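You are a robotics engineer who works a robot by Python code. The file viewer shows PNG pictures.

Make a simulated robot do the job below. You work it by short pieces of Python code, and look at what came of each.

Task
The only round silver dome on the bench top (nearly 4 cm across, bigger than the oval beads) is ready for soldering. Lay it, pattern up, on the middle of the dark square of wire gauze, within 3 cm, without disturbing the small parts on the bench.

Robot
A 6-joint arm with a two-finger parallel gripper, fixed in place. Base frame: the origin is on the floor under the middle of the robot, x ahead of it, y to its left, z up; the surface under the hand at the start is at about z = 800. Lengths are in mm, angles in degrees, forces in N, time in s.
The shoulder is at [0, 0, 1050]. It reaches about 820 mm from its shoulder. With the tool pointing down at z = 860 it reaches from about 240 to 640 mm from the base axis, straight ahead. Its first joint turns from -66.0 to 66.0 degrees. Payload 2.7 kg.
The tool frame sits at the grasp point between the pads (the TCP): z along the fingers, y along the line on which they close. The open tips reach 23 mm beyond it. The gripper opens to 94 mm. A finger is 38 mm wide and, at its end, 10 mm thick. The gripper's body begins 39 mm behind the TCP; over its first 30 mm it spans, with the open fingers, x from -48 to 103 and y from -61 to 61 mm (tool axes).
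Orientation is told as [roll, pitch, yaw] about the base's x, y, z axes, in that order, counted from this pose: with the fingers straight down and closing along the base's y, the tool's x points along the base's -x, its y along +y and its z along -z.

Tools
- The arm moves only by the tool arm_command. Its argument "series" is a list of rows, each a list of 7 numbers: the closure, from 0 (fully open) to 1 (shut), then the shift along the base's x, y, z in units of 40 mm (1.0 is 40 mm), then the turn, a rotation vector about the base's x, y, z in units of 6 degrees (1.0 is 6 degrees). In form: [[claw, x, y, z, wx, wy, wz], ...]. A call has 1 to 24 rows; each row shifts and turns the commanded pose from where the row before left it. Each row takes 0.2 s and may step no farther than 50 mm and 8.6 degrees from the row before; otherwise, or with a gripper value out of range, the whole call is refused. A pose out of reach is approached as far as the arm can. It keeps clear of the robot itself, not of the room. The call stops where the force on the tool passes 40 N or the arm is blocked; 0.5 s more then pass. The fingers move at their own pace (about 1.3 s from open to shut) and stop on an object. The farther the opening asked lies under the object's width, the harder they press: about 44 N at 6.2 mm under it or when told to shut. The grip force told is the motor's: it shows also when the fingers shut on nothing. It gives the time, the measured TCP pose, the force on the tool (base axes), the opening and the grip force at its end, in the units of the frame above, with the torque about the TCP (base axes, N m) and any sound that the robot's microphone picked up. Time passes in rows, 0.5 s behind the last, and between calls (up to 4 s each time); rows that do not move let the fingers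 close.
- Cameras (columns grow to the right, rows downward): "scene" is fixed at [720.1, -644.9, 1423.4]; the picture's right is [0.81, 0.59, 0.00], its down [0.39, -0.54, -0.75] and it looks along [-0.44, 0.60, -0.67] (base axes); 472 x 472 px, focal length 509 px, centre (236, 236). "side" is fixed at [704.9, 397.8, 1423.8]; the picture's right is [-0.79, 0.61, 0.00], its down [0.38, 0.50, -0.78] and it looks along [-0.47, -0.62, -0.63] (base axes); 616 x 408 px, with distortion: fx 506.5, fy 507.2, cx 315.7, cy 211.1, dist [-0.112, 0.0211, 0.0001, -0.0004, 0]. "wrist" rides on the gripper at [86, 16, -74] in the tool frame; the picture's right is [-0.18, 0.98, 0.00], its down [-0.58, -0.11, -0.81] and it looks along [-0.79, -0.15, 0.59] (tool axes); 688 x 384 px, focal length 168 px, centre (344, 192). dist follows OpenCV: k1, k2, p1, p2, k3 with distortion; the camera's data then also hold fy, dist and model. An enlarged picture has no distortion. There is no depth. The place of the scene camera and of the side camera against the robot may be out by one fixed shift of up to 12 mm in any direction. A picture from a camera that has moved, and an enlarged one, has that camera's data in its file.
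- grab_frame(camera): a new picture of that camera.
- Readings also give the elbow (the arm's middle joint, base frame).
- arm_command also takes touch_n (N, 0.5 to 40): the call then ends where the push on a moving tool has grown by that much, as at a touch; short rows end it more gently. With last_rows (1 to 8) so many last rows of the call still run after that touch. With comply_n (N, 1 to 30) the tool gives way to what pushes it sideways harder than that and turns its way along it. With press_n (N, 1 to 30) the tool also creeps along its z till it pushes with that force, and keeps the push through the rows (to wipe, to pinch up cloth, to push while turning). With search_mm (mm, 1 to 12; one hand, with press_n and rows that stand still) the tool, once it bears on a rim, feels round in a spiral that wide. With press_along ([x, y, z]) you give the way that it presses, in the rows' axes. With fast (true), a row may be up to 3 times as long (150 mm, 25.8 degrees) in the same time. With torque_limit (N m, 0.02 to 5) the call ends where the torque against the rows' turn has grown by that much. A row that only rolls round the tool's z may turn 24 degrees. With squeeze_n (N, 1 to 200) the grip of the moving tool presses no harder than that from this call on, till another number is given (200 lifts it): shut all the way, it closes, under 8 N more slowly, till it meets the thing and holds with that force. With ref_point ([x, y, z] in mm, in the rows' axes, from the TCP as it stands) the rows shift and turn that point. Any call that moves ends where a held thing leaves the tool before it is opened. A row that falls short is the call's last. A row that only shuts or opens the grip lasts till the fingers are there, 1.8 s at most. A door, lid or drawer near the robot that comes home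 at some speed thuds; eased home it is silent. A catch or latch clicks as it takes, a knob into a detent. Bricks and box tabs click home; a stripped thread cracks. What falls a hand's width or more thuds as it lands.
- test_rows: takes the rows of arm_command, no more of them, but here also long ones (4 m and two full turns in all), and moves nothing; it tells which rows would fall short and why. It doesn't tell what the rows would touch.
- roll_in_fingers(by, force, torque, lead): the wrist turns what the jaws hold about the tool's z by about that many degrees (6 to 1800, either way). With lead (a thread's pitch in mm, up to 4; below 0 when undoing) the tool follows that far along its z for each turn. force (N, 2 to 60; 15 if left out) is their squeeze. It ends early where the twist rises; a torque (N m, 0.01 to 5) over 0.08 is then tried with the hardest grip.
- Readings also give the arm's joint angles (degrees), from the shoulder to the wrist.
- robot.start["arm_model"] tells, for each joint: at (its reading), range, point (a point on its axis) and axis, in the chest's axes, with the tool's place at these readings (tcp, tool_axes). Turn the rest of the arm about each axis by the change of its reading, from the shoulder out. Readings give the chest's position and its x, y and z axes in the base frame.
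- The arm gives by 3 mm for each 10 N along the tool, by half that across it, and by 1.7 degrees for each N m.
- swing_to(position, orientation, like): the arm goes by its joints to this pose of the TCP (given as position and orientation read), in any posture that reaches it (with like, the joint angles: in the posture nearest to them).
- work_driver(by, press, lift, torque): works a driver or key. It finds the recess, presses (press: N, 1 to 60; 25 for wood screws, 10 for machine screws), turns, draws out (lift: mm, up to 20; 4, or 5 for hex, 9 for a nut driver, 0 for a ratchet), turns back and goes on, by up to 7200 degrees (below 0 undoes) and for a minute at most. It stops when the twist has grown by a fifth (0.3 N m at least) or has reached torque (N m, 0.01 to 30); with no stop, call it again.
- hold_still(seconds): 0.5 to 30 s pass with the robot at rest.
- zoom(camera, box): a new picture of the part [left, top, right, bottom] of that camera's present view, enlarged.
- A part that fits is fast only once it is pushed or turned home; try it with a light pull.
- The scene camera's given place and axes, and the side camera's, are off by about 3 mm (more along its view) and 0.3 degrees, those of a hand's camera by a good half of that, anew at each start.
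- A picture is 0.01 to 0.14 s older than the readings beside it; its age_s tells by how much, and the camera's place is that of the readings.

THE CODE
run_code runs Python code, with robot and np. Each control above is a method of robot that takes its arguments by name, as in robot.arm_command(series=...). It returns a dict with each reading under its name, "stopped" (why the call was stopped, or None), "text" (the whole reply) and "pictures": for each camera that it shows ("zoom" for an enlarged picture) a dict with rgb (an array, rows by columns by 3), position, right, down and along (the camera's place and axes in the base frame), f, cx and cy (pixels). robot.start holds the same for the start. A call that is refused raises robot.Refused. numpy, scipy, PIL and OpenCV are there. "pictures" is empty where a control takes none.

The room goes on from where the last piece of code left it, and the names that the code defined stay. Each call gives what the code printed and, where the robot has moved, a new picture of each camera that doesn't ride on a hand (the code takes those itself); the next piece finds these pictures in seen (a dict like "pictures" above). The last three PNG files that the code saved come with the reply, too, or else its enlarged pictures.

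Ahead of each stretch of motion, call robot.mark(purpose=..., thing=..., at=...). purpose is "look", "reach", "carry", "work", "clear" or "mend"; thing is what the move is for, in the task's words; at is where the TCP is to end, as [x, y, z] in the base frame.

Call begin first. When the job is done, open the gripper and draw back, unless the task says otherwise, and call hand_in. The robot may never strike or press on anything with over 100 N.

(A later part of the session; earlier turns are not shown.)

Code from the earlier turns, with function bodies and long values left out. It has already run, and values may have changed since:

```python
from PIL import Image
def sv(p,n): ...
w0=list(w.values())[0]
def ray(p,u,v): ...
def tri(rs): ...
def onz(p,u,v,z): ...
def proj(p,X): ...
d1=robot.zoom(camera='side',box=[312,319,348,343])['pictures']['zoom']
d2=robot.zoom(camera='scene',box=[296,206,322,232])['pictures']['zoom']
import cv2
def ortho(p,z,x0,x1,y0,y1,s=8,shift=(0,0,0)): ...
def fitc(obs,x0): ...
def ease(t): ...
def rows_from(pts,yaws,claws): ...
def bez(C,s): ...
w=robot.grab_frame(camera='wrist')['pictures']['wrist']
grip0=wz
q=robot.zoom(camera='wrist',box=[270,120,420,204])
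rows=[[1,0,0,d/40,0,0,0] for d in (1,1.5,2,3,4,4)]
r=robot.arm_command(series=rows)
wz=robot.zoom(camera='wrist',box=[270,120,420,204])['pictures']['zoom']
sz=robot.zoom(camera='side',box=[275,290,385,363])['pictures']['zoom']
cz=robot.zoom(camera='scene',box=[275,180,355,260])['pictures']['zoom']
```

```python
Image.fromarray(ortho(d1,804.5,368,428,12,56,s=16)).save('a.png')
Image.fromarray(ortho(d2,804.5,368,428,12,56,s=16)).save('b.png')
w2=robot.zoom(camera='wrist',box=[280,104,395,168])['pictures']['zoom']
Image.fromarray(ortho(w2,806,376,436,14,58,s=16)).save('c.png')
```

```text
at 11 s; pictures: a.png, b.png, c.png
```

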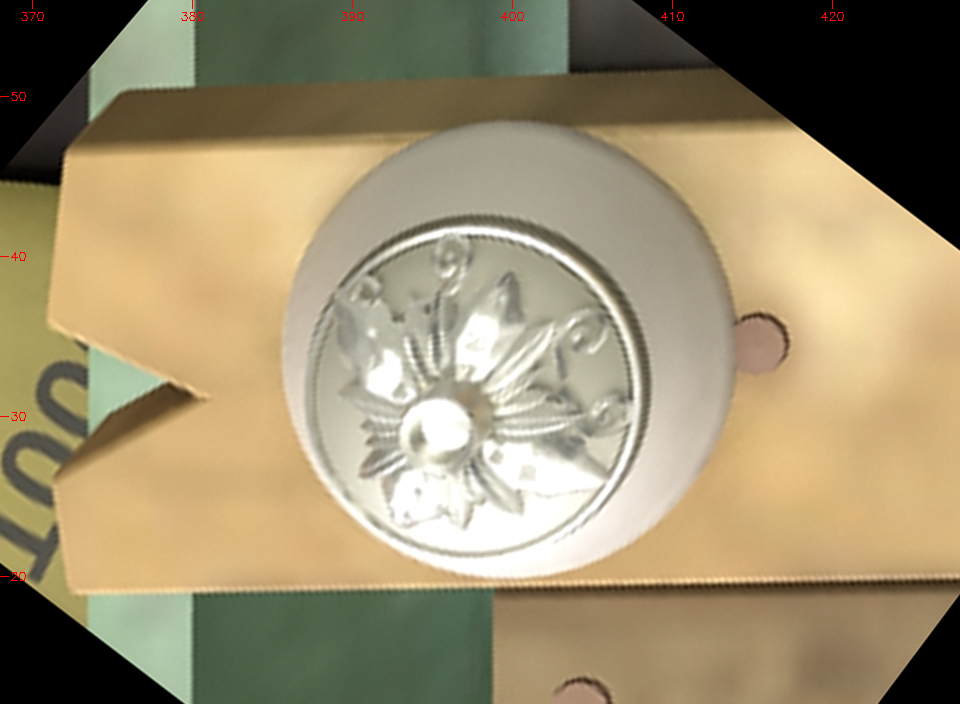

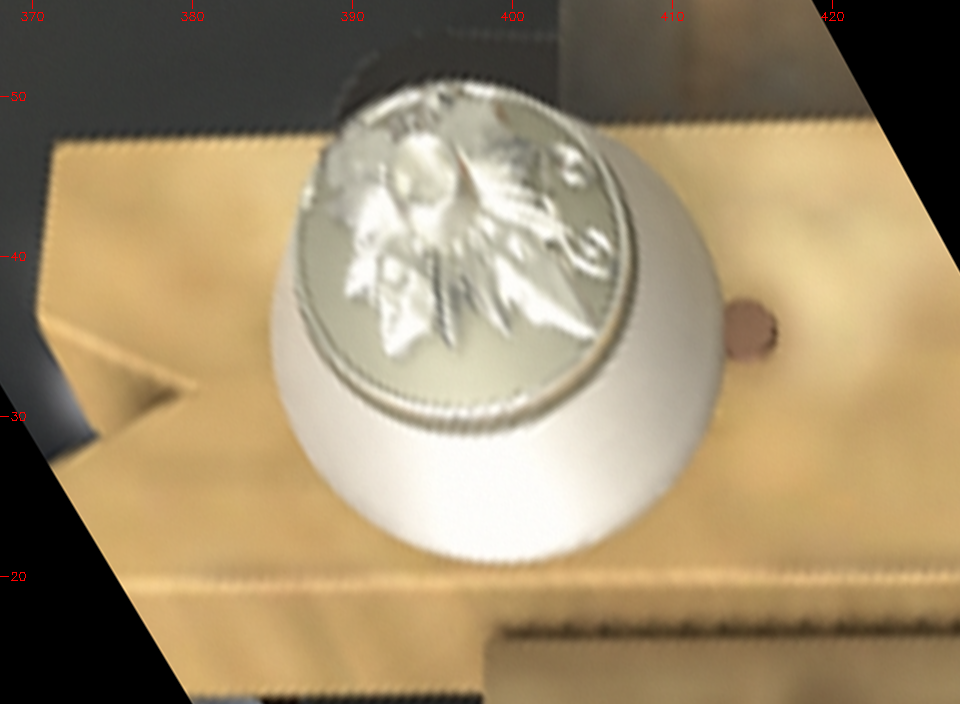

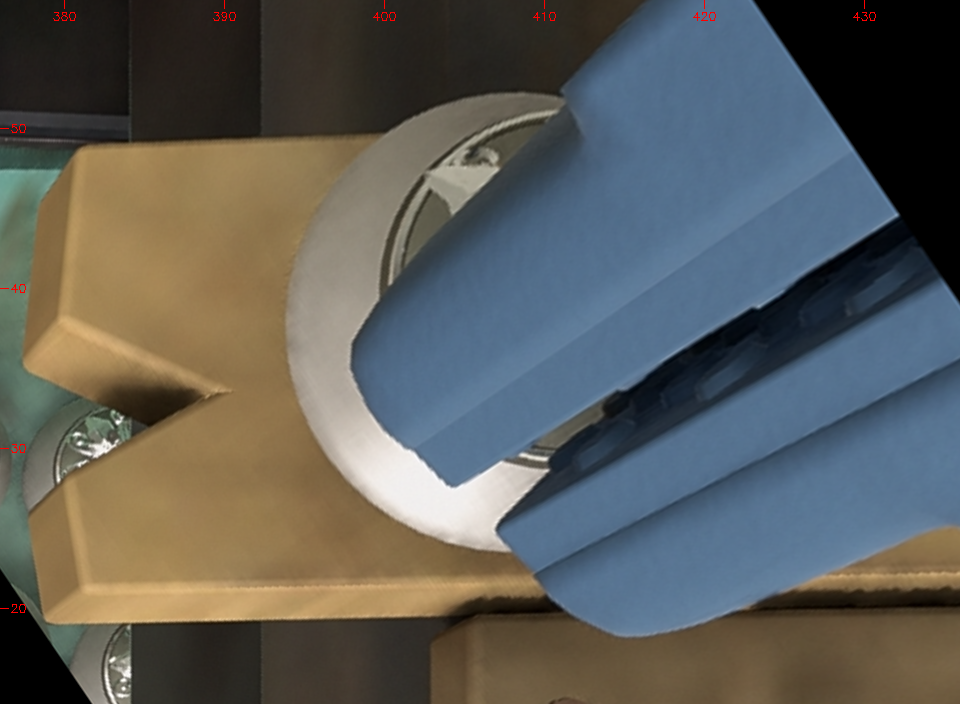

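```python
OPEN=1-41/94
p0=np.array(r['position']);goal=np.array([398,35.9,840.1])
n=8;s=ease(np.arange(n+1)/n)
pts=[p0+(goal-p0)*np.array([k,k,0]) for k in s]
pts[-2][2]-=0.6;pts[-1][2]-=2
rows=rows_from(pts,-43.4*s,[OPEN]*(n+1))
rows+=[[OPEN,0,0,-d/40,0,0,0] for d in [3,3.5,2.5,1.5]+[0.6]*7]
robot.mark(purpose='mend',thing='round silver dome',at=[398,35.9,827.3])
r=robot.arm_command(series=rows,touch_n=2);print(r['text'])
def looks():
    wz=robot.zoom(camera='wrist',box=[265,120,425,210])['pictures']['zoom']
    sz=robot.zoom(camera='side',box=[275,290,385,363])['pictures']['zoom']
    cz=robot.zoom(camera='scene',box=[275,180,355,260])['pictures']['zoom']
    sv(wz,'a.png');sv(sz,'b.png');sv(cz,'c.png');return wz,sz,cz
L1=looks()
```

```text
time: 15.0
position: [397.7, 35.1, 828.2]
orientation: [-0.1, 0.0, 1.4]
force: [0.1, -0.1, 0.7]
ft_torque: [0.01, 0.02, 0.0]
width: 41.3
gripper_force: 0.1
joint angles: [-12.3, 40.6, 0.0, 113.3, -0.3, 26.1, 11.2]
elbow: [221.3, 48.5, 1275.0]
joints allow a turn about the tool's z of: [160.0, -180.0]
chest position: [-0.3, -0.5, 1050.0]
chest axes: [[1.0, 0.0, 0.0], [0.0, 1.0, 0.0], [0.0, 0.0, 1.0]]
stopped in row 17: the force on the tool changed by as much as was asked; the commanded pose now lies on the row's line, as far along as the tool got
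at 15 s; pictures: scene, side, a.png, b.png, c.png
```

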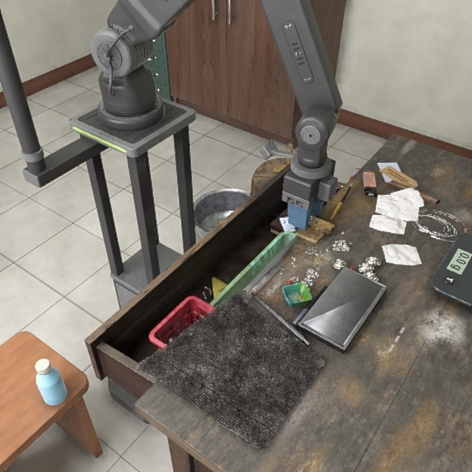

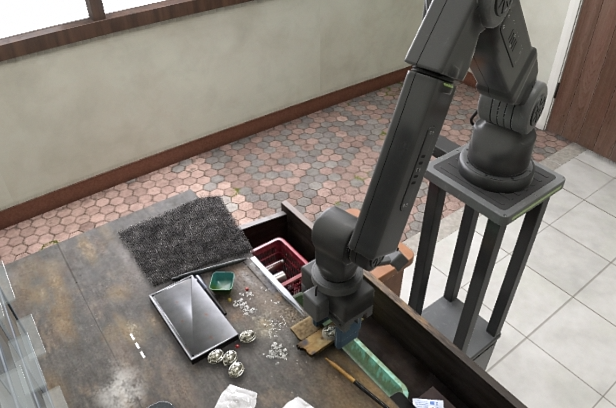

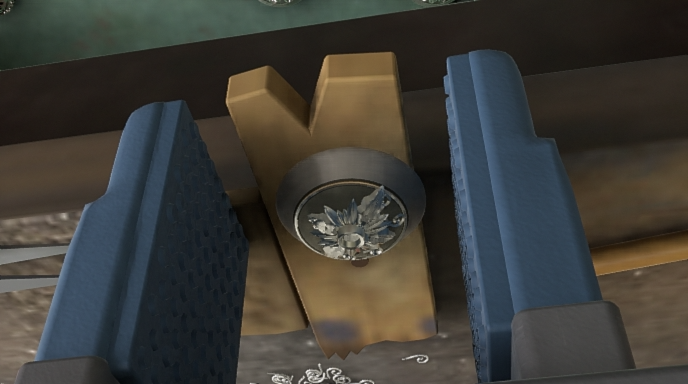

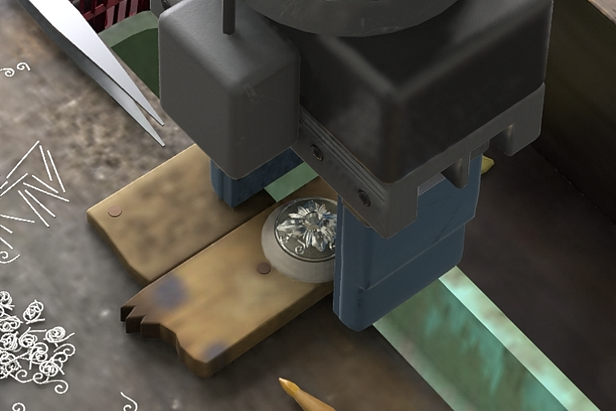

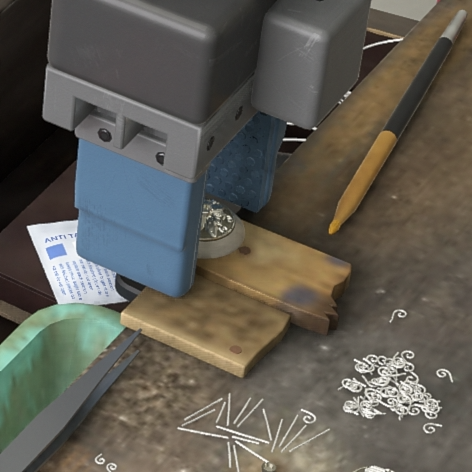

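```python
robot.mark(purpose='reach',thing='round silver dome',at=[397.7,35.4,828])
rows=[[1,0,0.3/40,-0.2/40,0,0,0]]+[[1,0,0,0,0,0,0]]*3
r=robot.arm_command(series=rows,squeeze_n=7);print(r['text'])
L2=looks()
```

```text
time: 16.9
position: [397.8, 34.6, 828.3]
orientation: [-0.1, 0.0, 1.4]
force: [0.6, -1.7, -0.7]
mean force: [0.24, -1.57, 0.22]
ft_torque: [0.0, -0.02, -0.04]
width: 28.6
gripper_force: 9.7
joint angles: [-12.2, 40.6, 0.0, 113.3, -0.3, 26.1, 11.1]
elbow: [221.3, 48.5, 1275.0]
joints allow a turn about the tool's z of: [160.0, -180.0]
chest position: [-0.3, -0.5, 1050.0]
chest axes: [[1.0, 0.0, 0.0], [0.0, 1.0, 0.0], [0.0, 0.0, 1.0]]
at 17 s; pictures: scene, side, a.png, b.png, c.png
```

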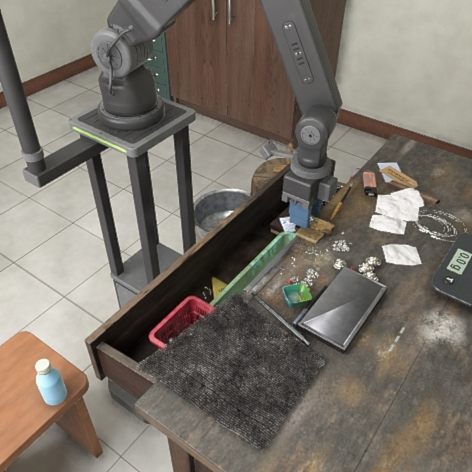

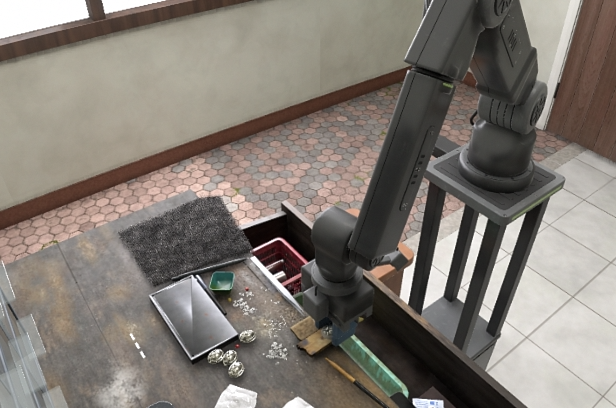

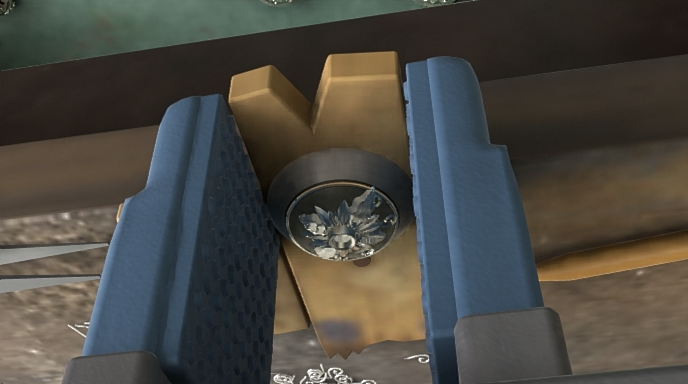

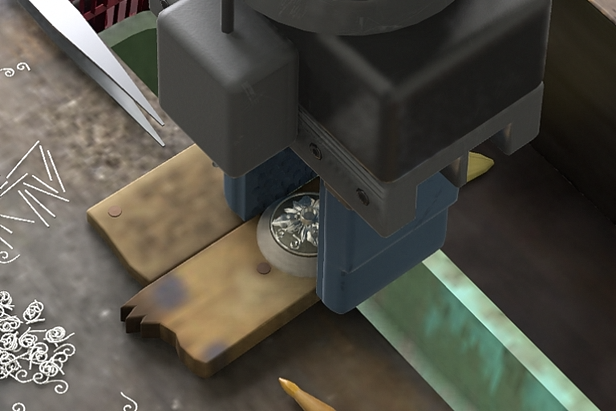

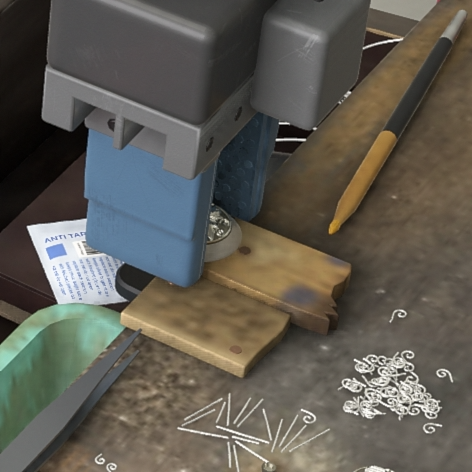

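```python
w3=robot.zoom(camera='wrist',box=[316,148,372,180])['pictures']['zoom']
w4=robot.zoom(camera='wrist',box=[287,125,402,189])['pictures']['zoom']
g=lambda im:(255*(im/255.)**0.6).astype(np.uint8)
Image.fromarray(g(w3['rgb'])).resize((1376,768),Image.BICUBIC).save('a.png')
Image.fromarray(g(ortho(w4,806,376,436,14,58,s=16))).save('b.png')
s3=robot.zoom(camera='side',box=[305,315,353,347])['pictures']['zoom']
Image.fromarray(g(ortho(s3,804.5,368,428,12,56,s=16))).save('c.png')
```

```text
at 17 s; pictures: a.png, b.png, c.png
```

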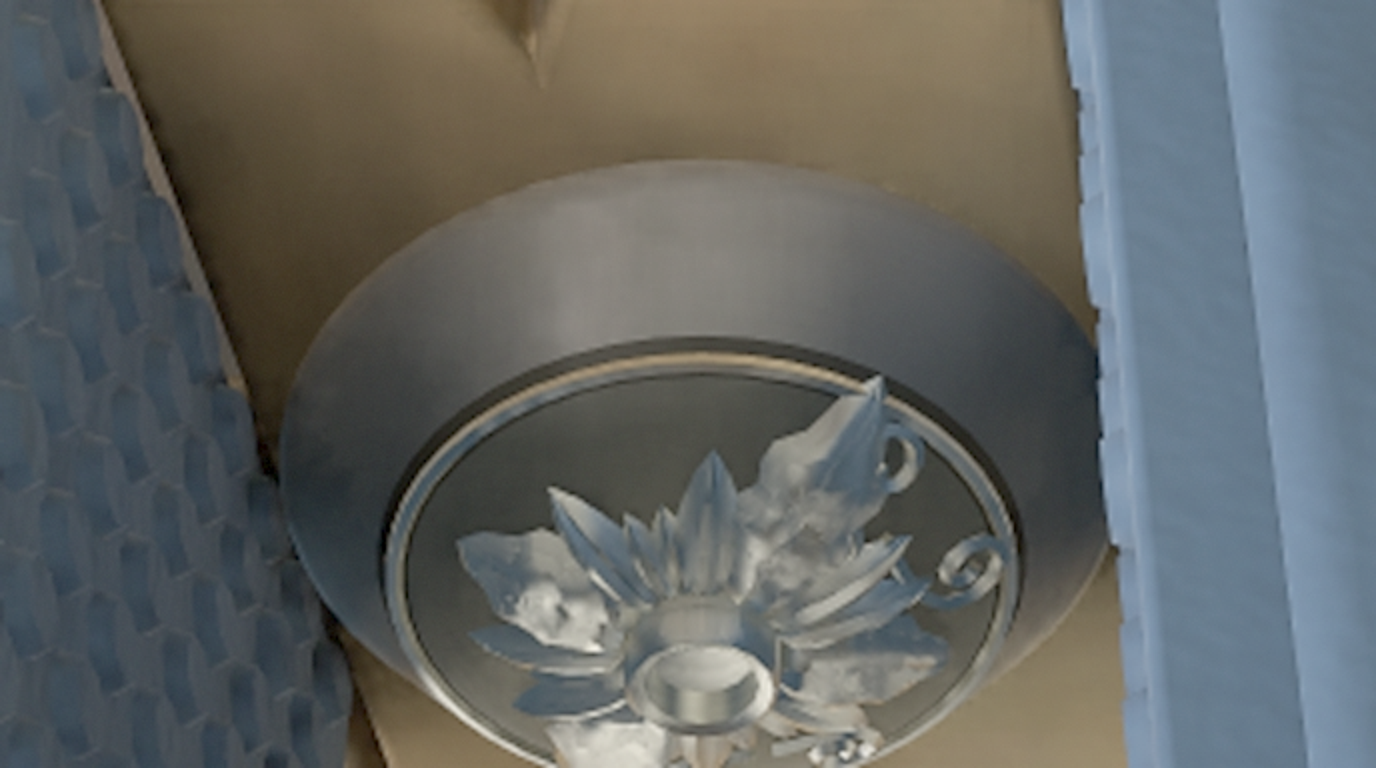

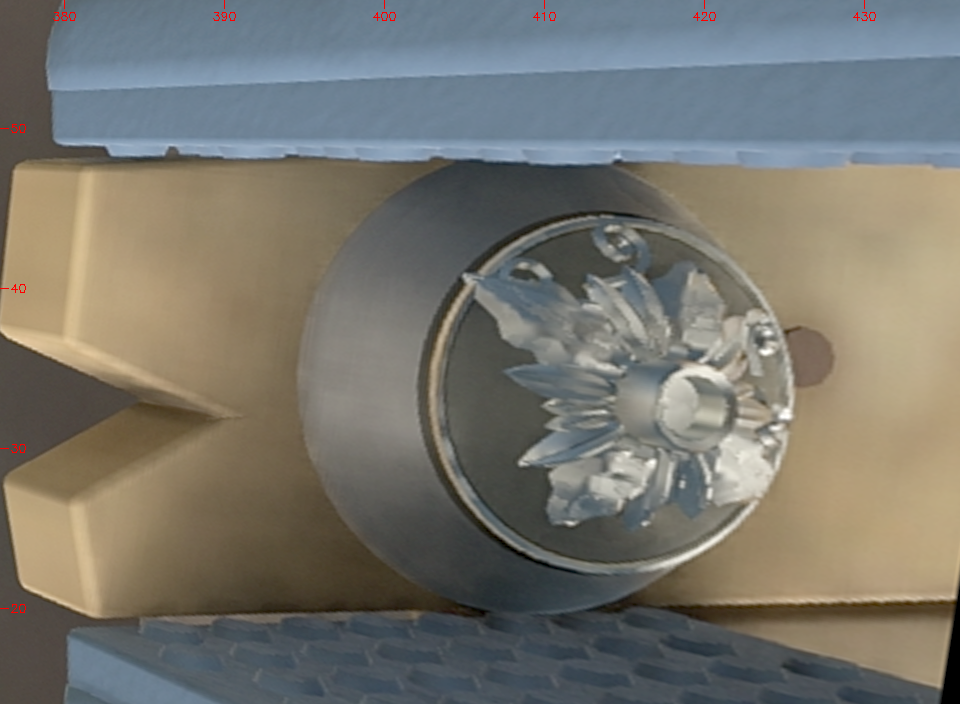

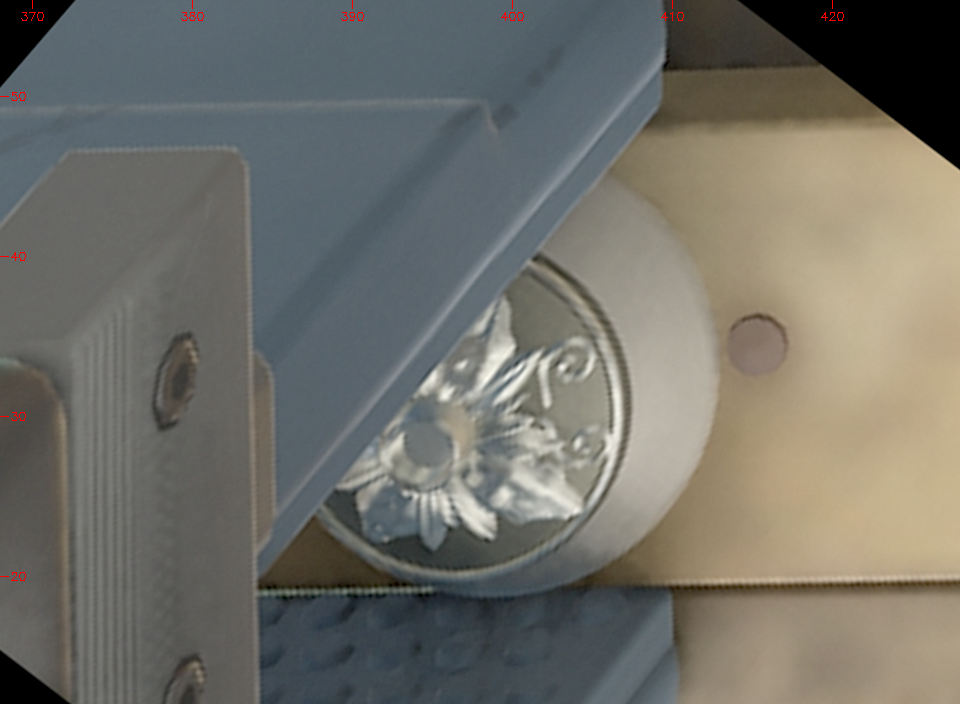

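```python
robot.mark(purpose='carry',thing='round silver dome',at=[472,-294,829])
rows=[[1,0,(-0.3/40 if i<2 else 0),d/40,0,0,0] for i,d in enumerate((1,1.5,2,2.5,3,3))]
r=robot.arm_command(series=rows);print(r['text'])
L3=looks()
```

```text
time: 18.6
position: [398.5, 36.4, 840.2]
orientation: [-0.1, 0.0, 1.4]
force: [1.2, -0.3, 0.9]
ft_torque: [0.0, -0.03, -0.03]
width: 23.3
gripper_force: 0.1
joint angles: [-12.2, 38.7, 0.0, 113.4, -0.2, 27.9, 11.0]
elbow: [218.7, 46.6, 1282.8]
joints allow a turn about the tool's z of: [160.0, -180.0]
chest position: [-0.3, -0.5, 1050.0]
chest axes: [[1.0, 0.0, 0.0], [0.0, 1.0, 0.0], [0.0, 0.0, 1.0]]
stopped in row 6: the held thing left the tool; the commanded pose is now the measured one
at 20 s; pictures: scene, side, a.png, b.png, c.png
```

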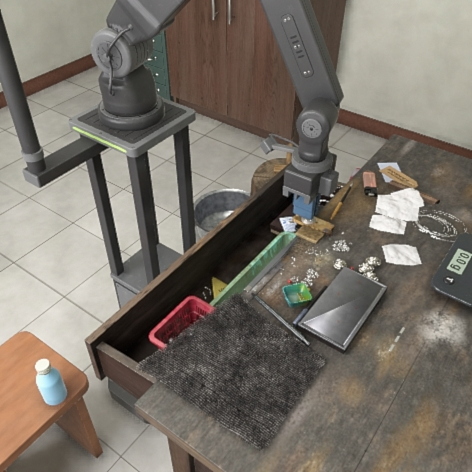

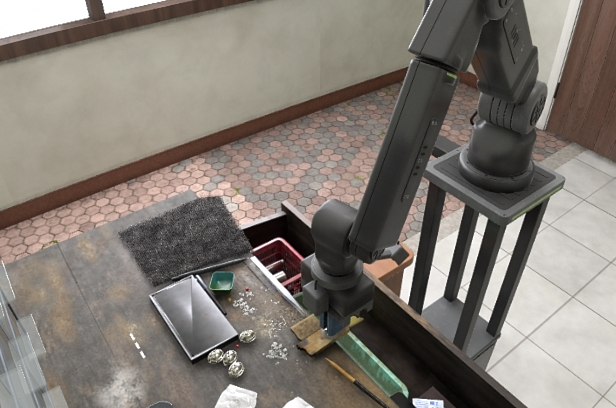

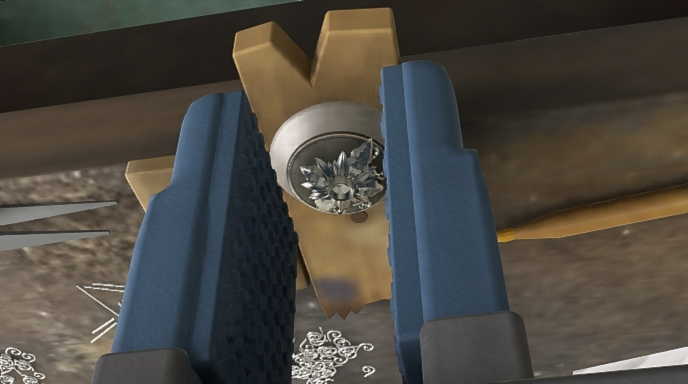

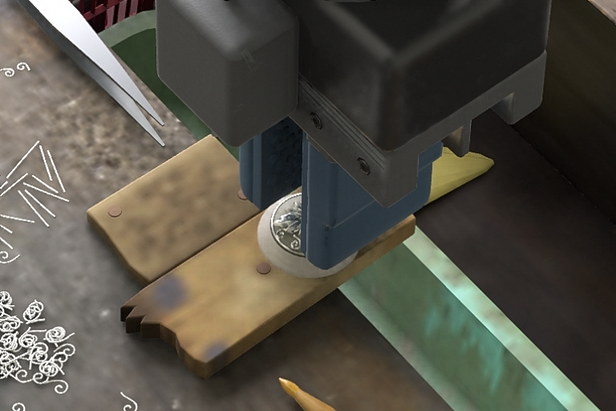

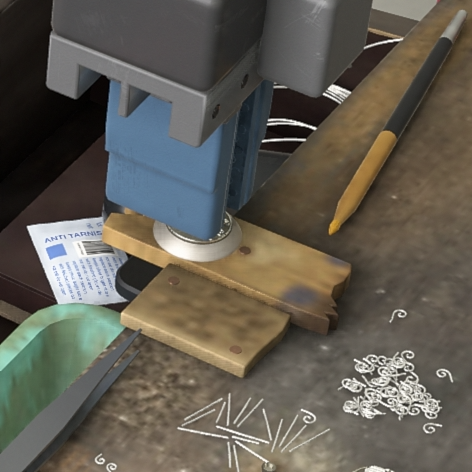

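```python
s3=robot.zoom(camera='side',box=[303,311,357,347])['pictures']['zoom']
c3=robot.zoom(camera='scene',box=[290,200,326,236])['pictures']['zoom']
w4=robot.zoom(camera='wrist',box=[287,115,402,179])['pictures']['zoom']
Image.fromarray(g(ortho(s3,804.5,368,428,12,56,s=16))).save('a.png')
Image.fromarray(ortho(c3,804.5,368,428,12,56,s=16)).save('b.png')
Image.fromarray(g(ortho(w4,806,376,436,14,58,s=16))).save('c.png')
print(robot.test_rows(series=[[0.55,0.1,0,-0.25,0,0,66/6],[0.55,-0.6,0.25,0,0,0,0],[0.55,-0.2,0.2,-0.1,0,0,68/6],[1,0,0,1.5,0,0,0],[1,2.7,-8.7,0,0,0,-40/6],[1,0,0,-1.5,0,0,0]])['text'])
```

```text
every row is in reach
at 20 s; pictures: scene, side, a.png, b.png, c.png
```

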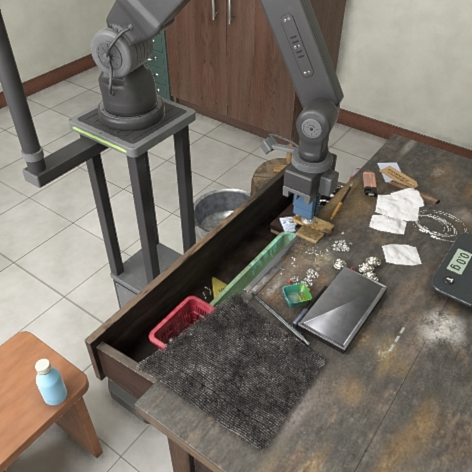

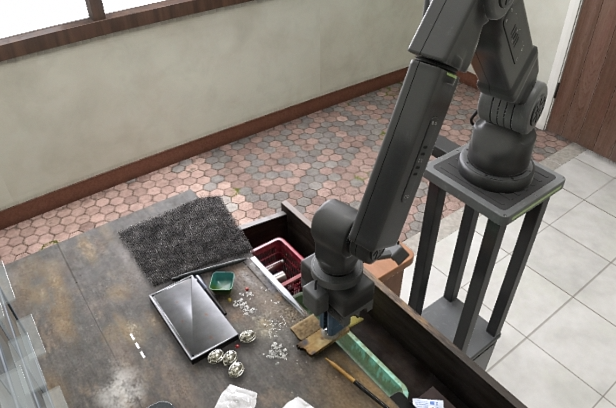

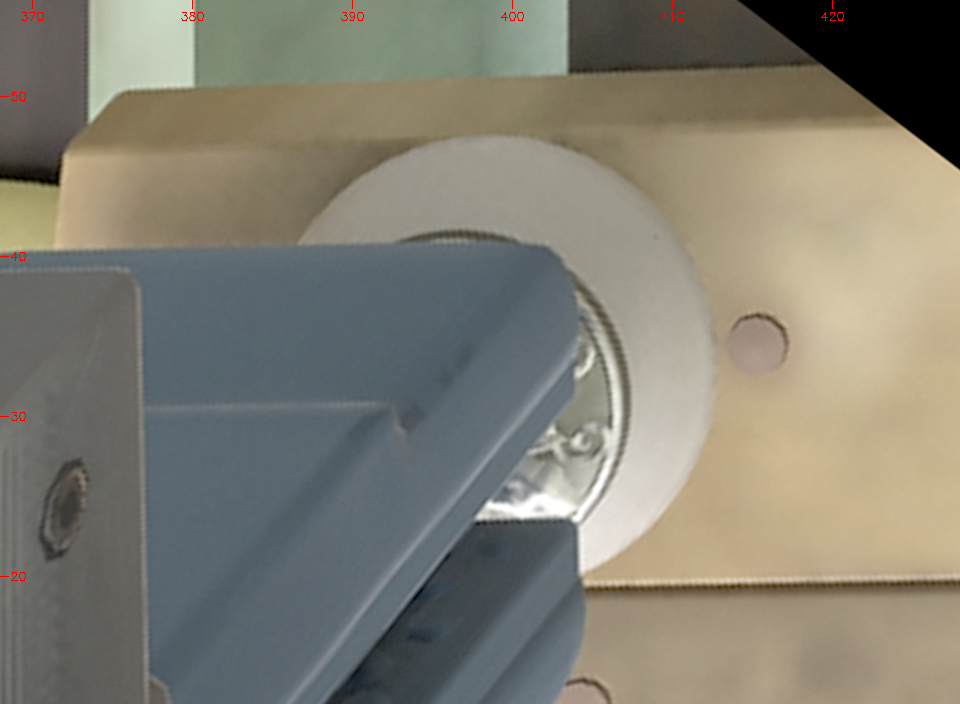

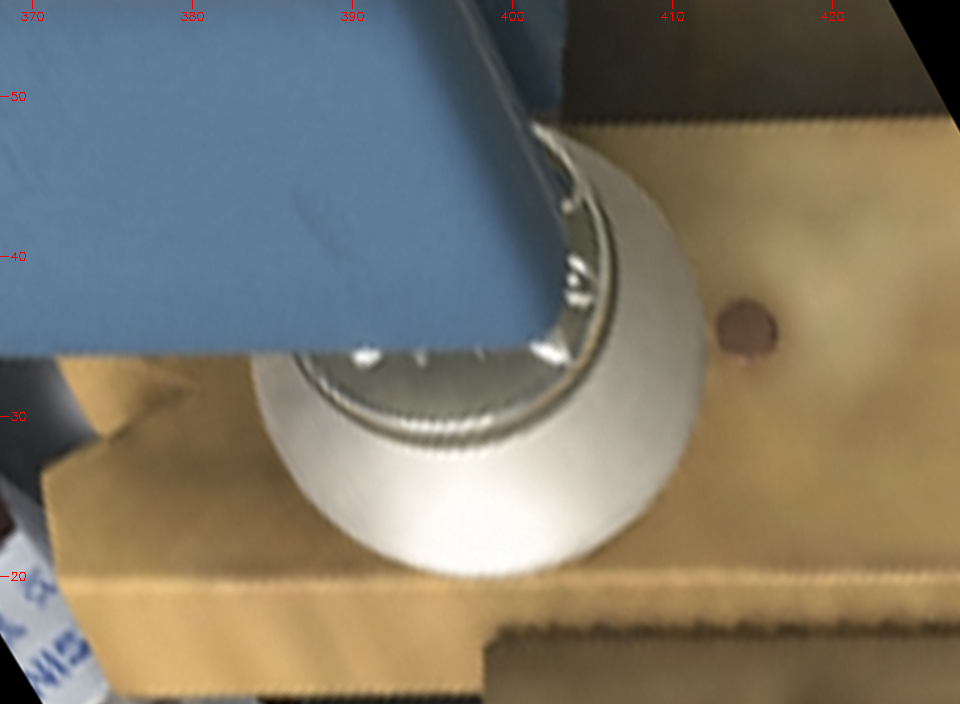

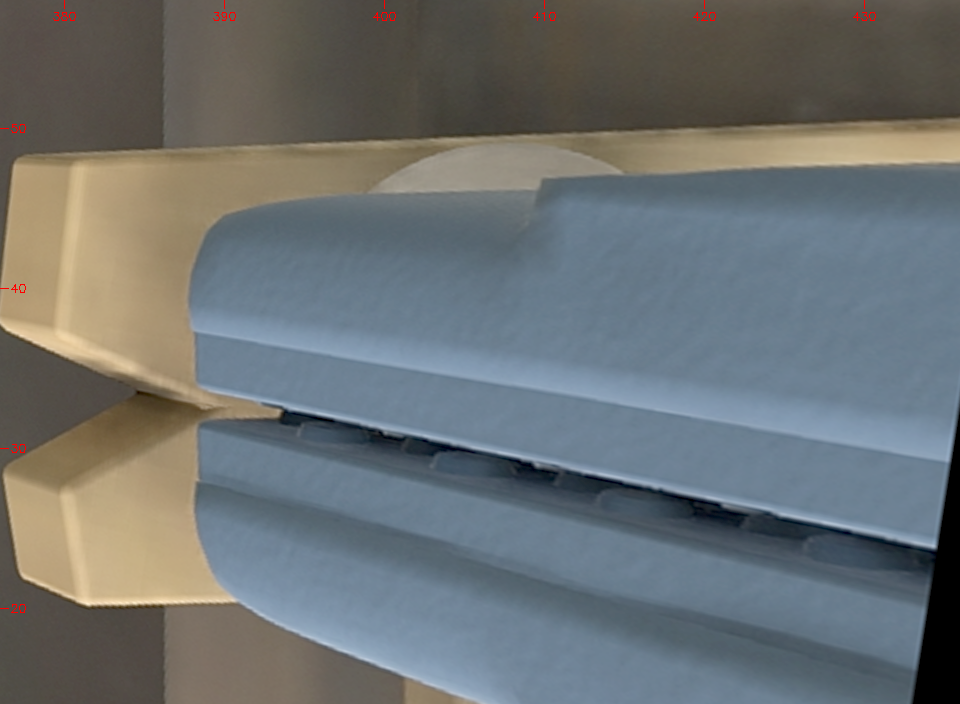

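```python
OPEN=1-43/94
U=np.array([-0.929,0.369,0]);A=np.cross([0,0,1],U)
p0=np.array(r['position']);goal=np.array([404.0,36.2,0])
dy=np.array([3,6,8,8.2,8.2,8.2,8.2,8,6,3.1])
sx=np.diff(ease(np.arange(9)/8))
dzs=[0.8,0.4,0,0,0,0,0,-1,-2,-3,-2.5,-1.2]+[-0.6]*7+[-1.0]
rows=[]
for i,d in enumerate(dzs):
    xy=(goal-p0)[:2]*sx[i] if i<8 else np.zeros(2)
    w_=np.array([0,0,dy[i] if i<10 else 0.])+(A*0.6 if i in (9,10) else 0)
    rows.append([OPEN,xy[0]/40,xy[1]/40,d/40,*(w_/6)])
rows=np.array(rows).tolist()
robot.mark(purpose='mend',thing='round silver dome',at=[404,36.2,830])
r=robot.arm_command(series=rows,touch_n=2,last_rows=1);print(r['text'])
L4=looks()
```

```text
time: 23.9
position: [403.8, 36.4, 830.7]
orientation: [-1.1, 0.2, 68.4]
force: [-0.7, -1.1, 3.3]
ft_torque: [0.02, 0.1, 0.02]
width: 43.1
gripper_force: 0.2
joint angles: [-12.5, 40.5, 0.0, 112.9, -2.0, 25.7, -54.1]
elbow: [223.5, 47.2, 1272.5]
joints allow a turn about the tool's z of: [220.0, -120.0]
a touch in row 16; it went on from row 20
chest position: [-0.3, -0.5, 1050.0]
chest axes: [[1.0, 0.0, 0.0], [0.0, 1.0, 0.0], [0.0, 0.0, 1.0]]
at 24 s; pictures: scene, side, a.png, b.png, c.png
```

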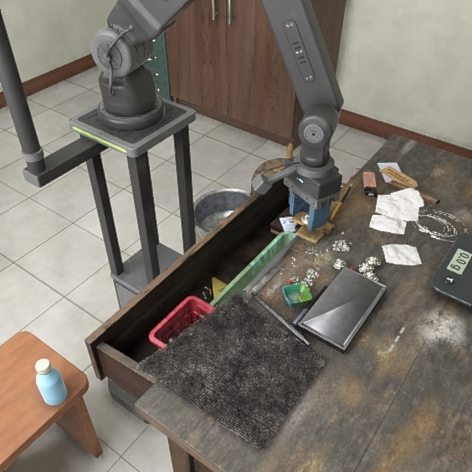

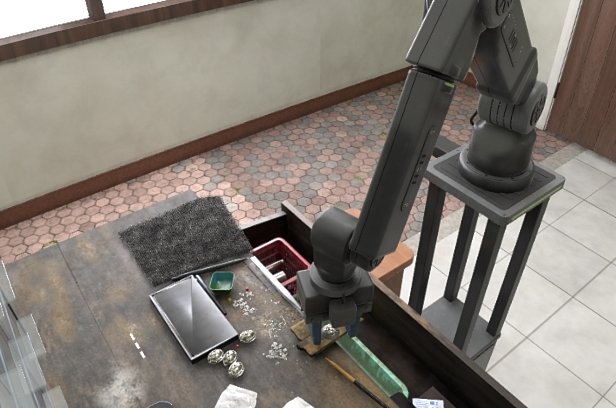

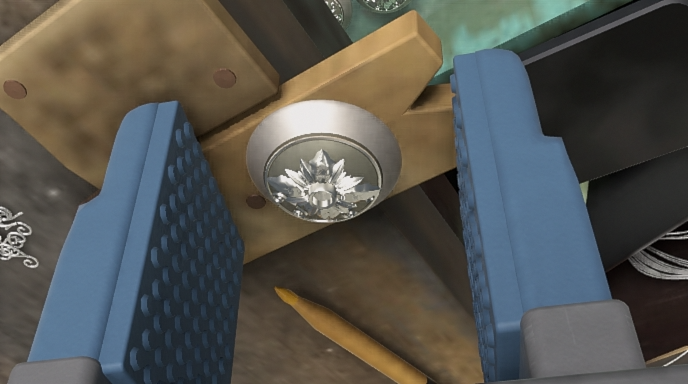

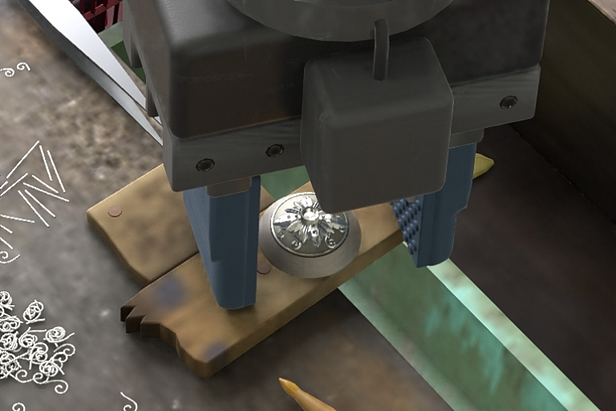

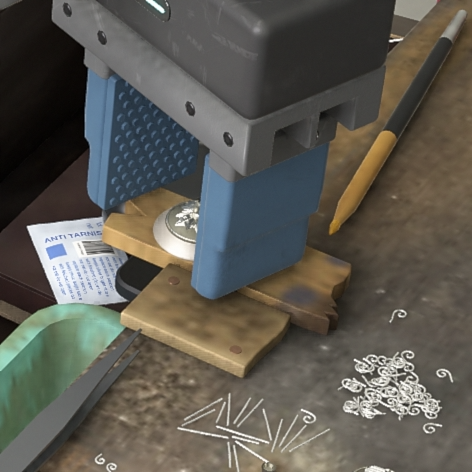

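```python
steps=[0.3,1.5,2.7,3.2,3.2,3.2,3.2,3,2.4,1.6,0.7]
dz=[1.3,0.2,0,0,-0.3,-0.3,0,0,0,0,0]
rows=[[OPEN,U[0]*s_/40,U[1]*s_/40,d/40,0,0,0] for s_,d in zip(steps,dz)]
robot.mark(purpose='mend',thing='round silver dome',at=[376.3,47.3,830.5])
r=robot.arm_command(series=rows);print(sum(steps),r['text'])
def orth3():
    s3=robot.zoom(camera='side',box=[316,303,376,343])['pictures']['zoom']
    c3=robot.zoom(camera='scene',box=[286,194,324,232])['pictures']['zoom']
    w=robot.grab_frame(camera='wrist')['pictures']['wrist']
    u,v=proj(w,[386,42,806])
    w4=robot.zoom(camera='wrist',box=[int(u-72),int(v-40),int(u+72),int(v+40)])['pictures']['zoom']
    Image.fromarray(g(ortho(s3,804.5,350,410,16,66,s=16))).save('a.png')
    Image.fromarray(ortho(c3,804.5,350,410,16,66,s=16)).save('b.png')
    Image.fromarray(g(ortho(w4,806,358,418,17,67,s=16))).save('c.png')
    return s3,c3,w4
O1=orth3()
```

```text
25.0 time: 26.5
position: [377.5, 46.3, 829.4]
orientation: [-1.3, 0.2, 68.2]
force: [0.6, 0.1, -0.2]
ft_torque: [0.01, -0.01, 0.01]
width: 43.1
gripper_force: 0.0
joint angles: [-14.6, 38.4, 0.0, 118.2, -2.4, 22.6, -51.5]
elbow: [213.8, 54.1, 1282.3]
joints allow a turn about the tool's z of: [220.0, -120.0]
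chest position: [-0.3, -0.5, 1050.0]
chest axes: [[1.0, 0.0, 0.0], [0.0, 1.0, 0.0], [0.0, 0.0, 1.0]]
heard: thud
at 27 s; pictures: scene, side, a.png, b.png, c.png
```

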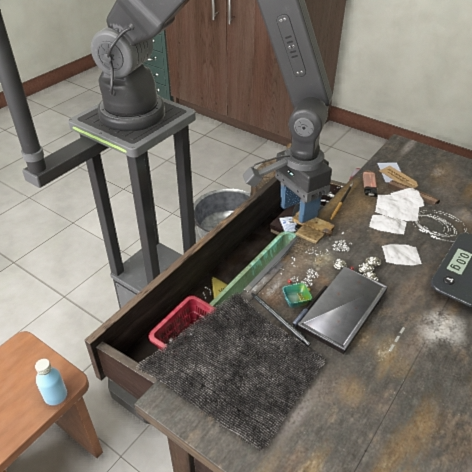

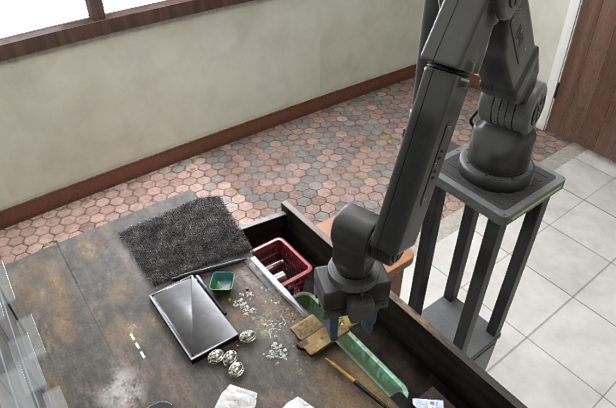

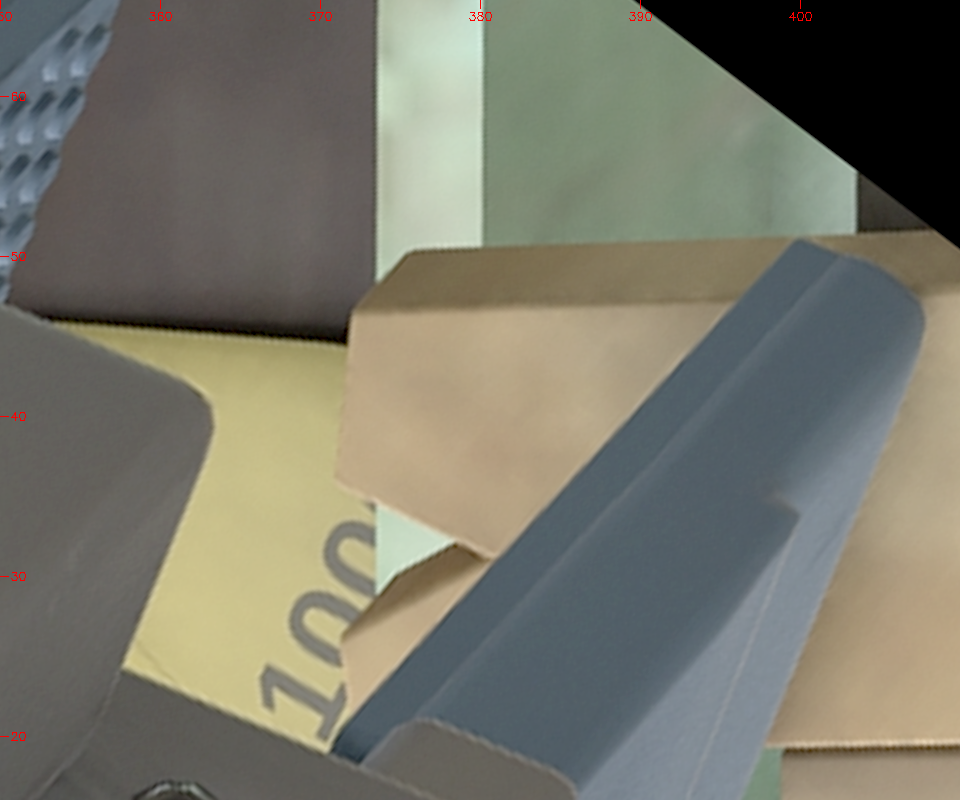

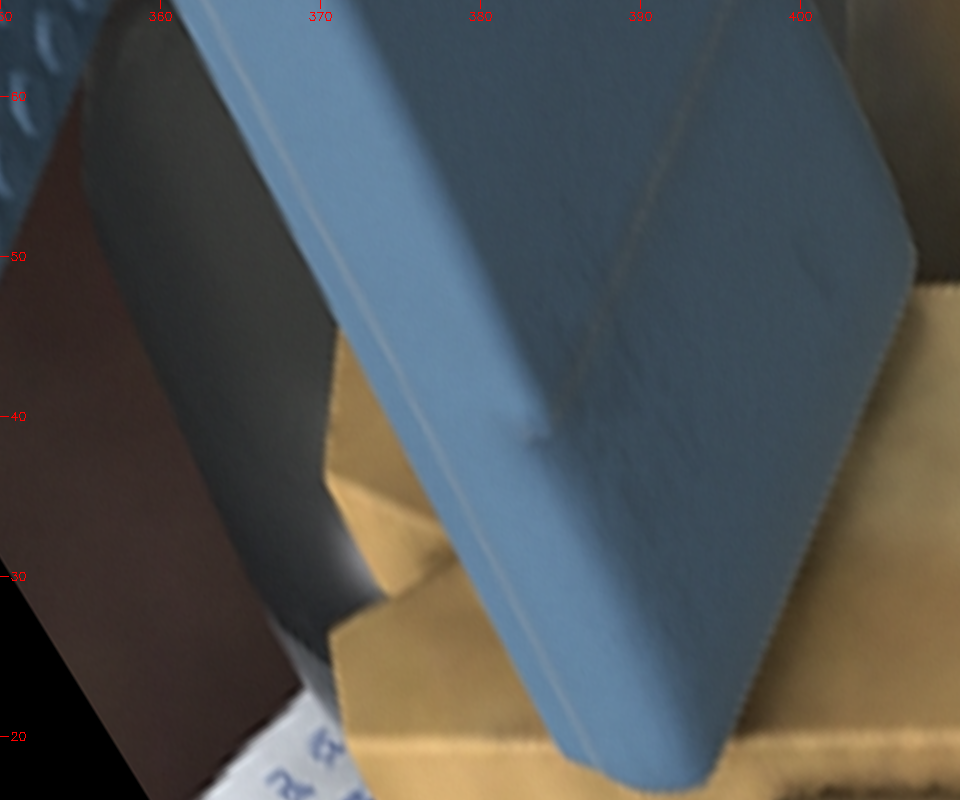

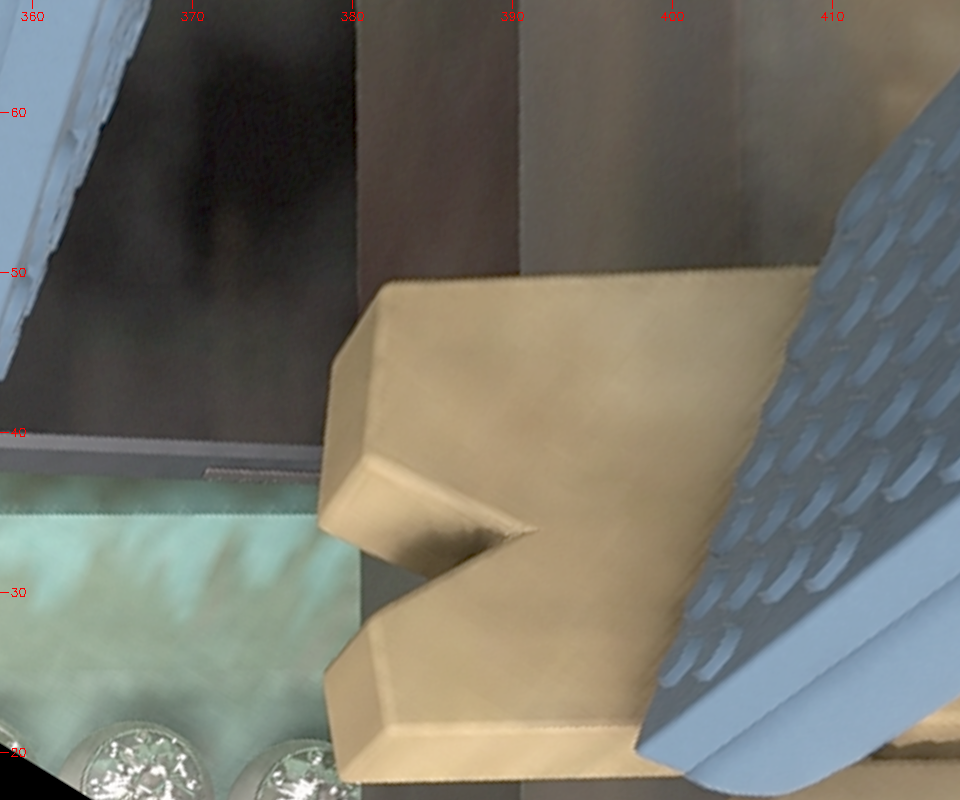

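```python
wA=robot.grab_frame(camera='wrist')['pictures']['wrist']
wB=robot.zoom(camera='wrist',box=[230,0,490,146])['pictures']['zoom']
sB=robot.zoom(camera='side',box=[270,265,470,400])['pictures']['zoom']
sv(wA,'a.png');Image.fromarray(g(wB['rgb'])).resize((1376,768),Image.BICUBIC).save('b.png');sv(sB,'c.png')
```

```text
at 27 s; pictures: a.png, b.png, c.png
```

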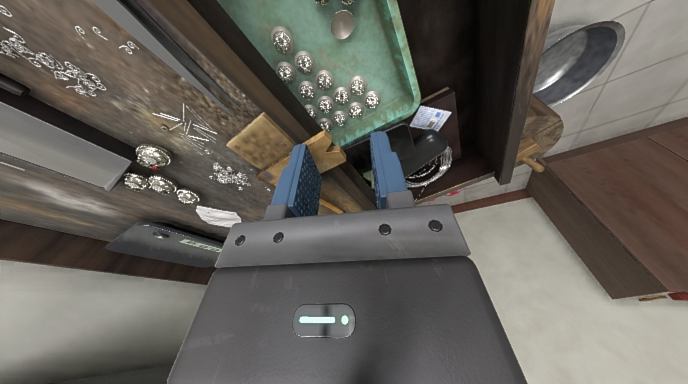

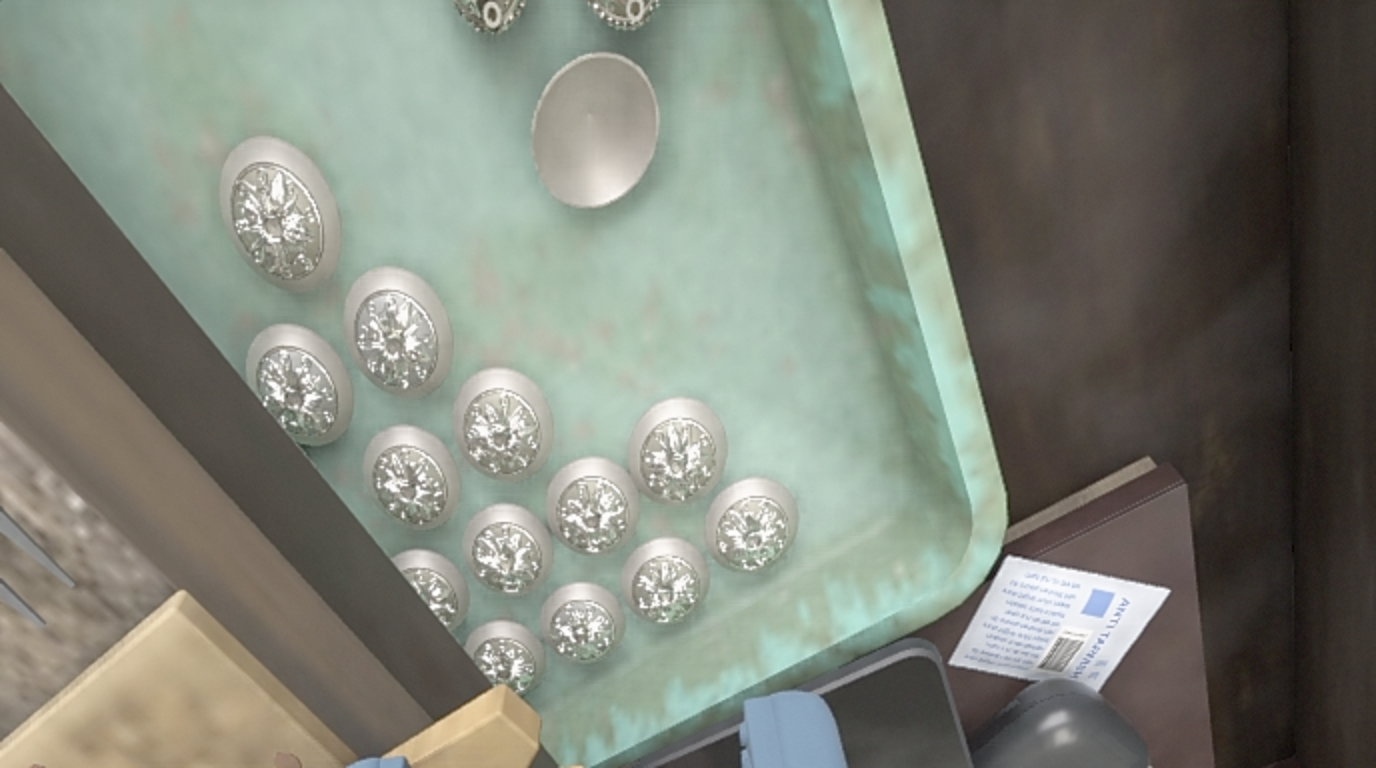

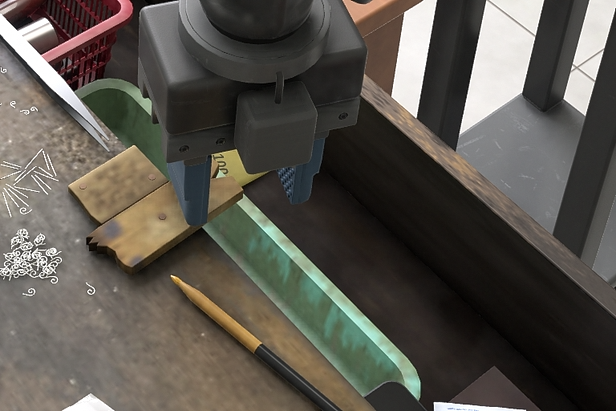

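```python
def crop(p,box,k):
    l,t,rr,b=box
    im=cv2.resize(p['rgb'][t:b,l:rr],None,fx=k,fy=k,interpolation=cv2.INTER_CUBIC)
    q=dict(p);q.update(rgb=im,f=p['f']*k,cx=(p['cx']-l)*k,cy=(p['cy']-t)*k);return q
h1=crop(w,(190,0,490,140),4);h0=crop(w0,(280,0,540,80),5);hA=crop(wA,(220,0,520,160),4)
for p,n in ((h1,'a'),(h0,'b'),(hA,'c')): Image.fromarray(g(p['rgb'])).save(n+'.png');print(p['position'])
```

```text
[335.2 -12.4 933.2]
[ 347.7 -155.5 1119. ]
[331.9 -29.1 904.9]
at 27 s; pictures: a.png, b.png, c.png
```

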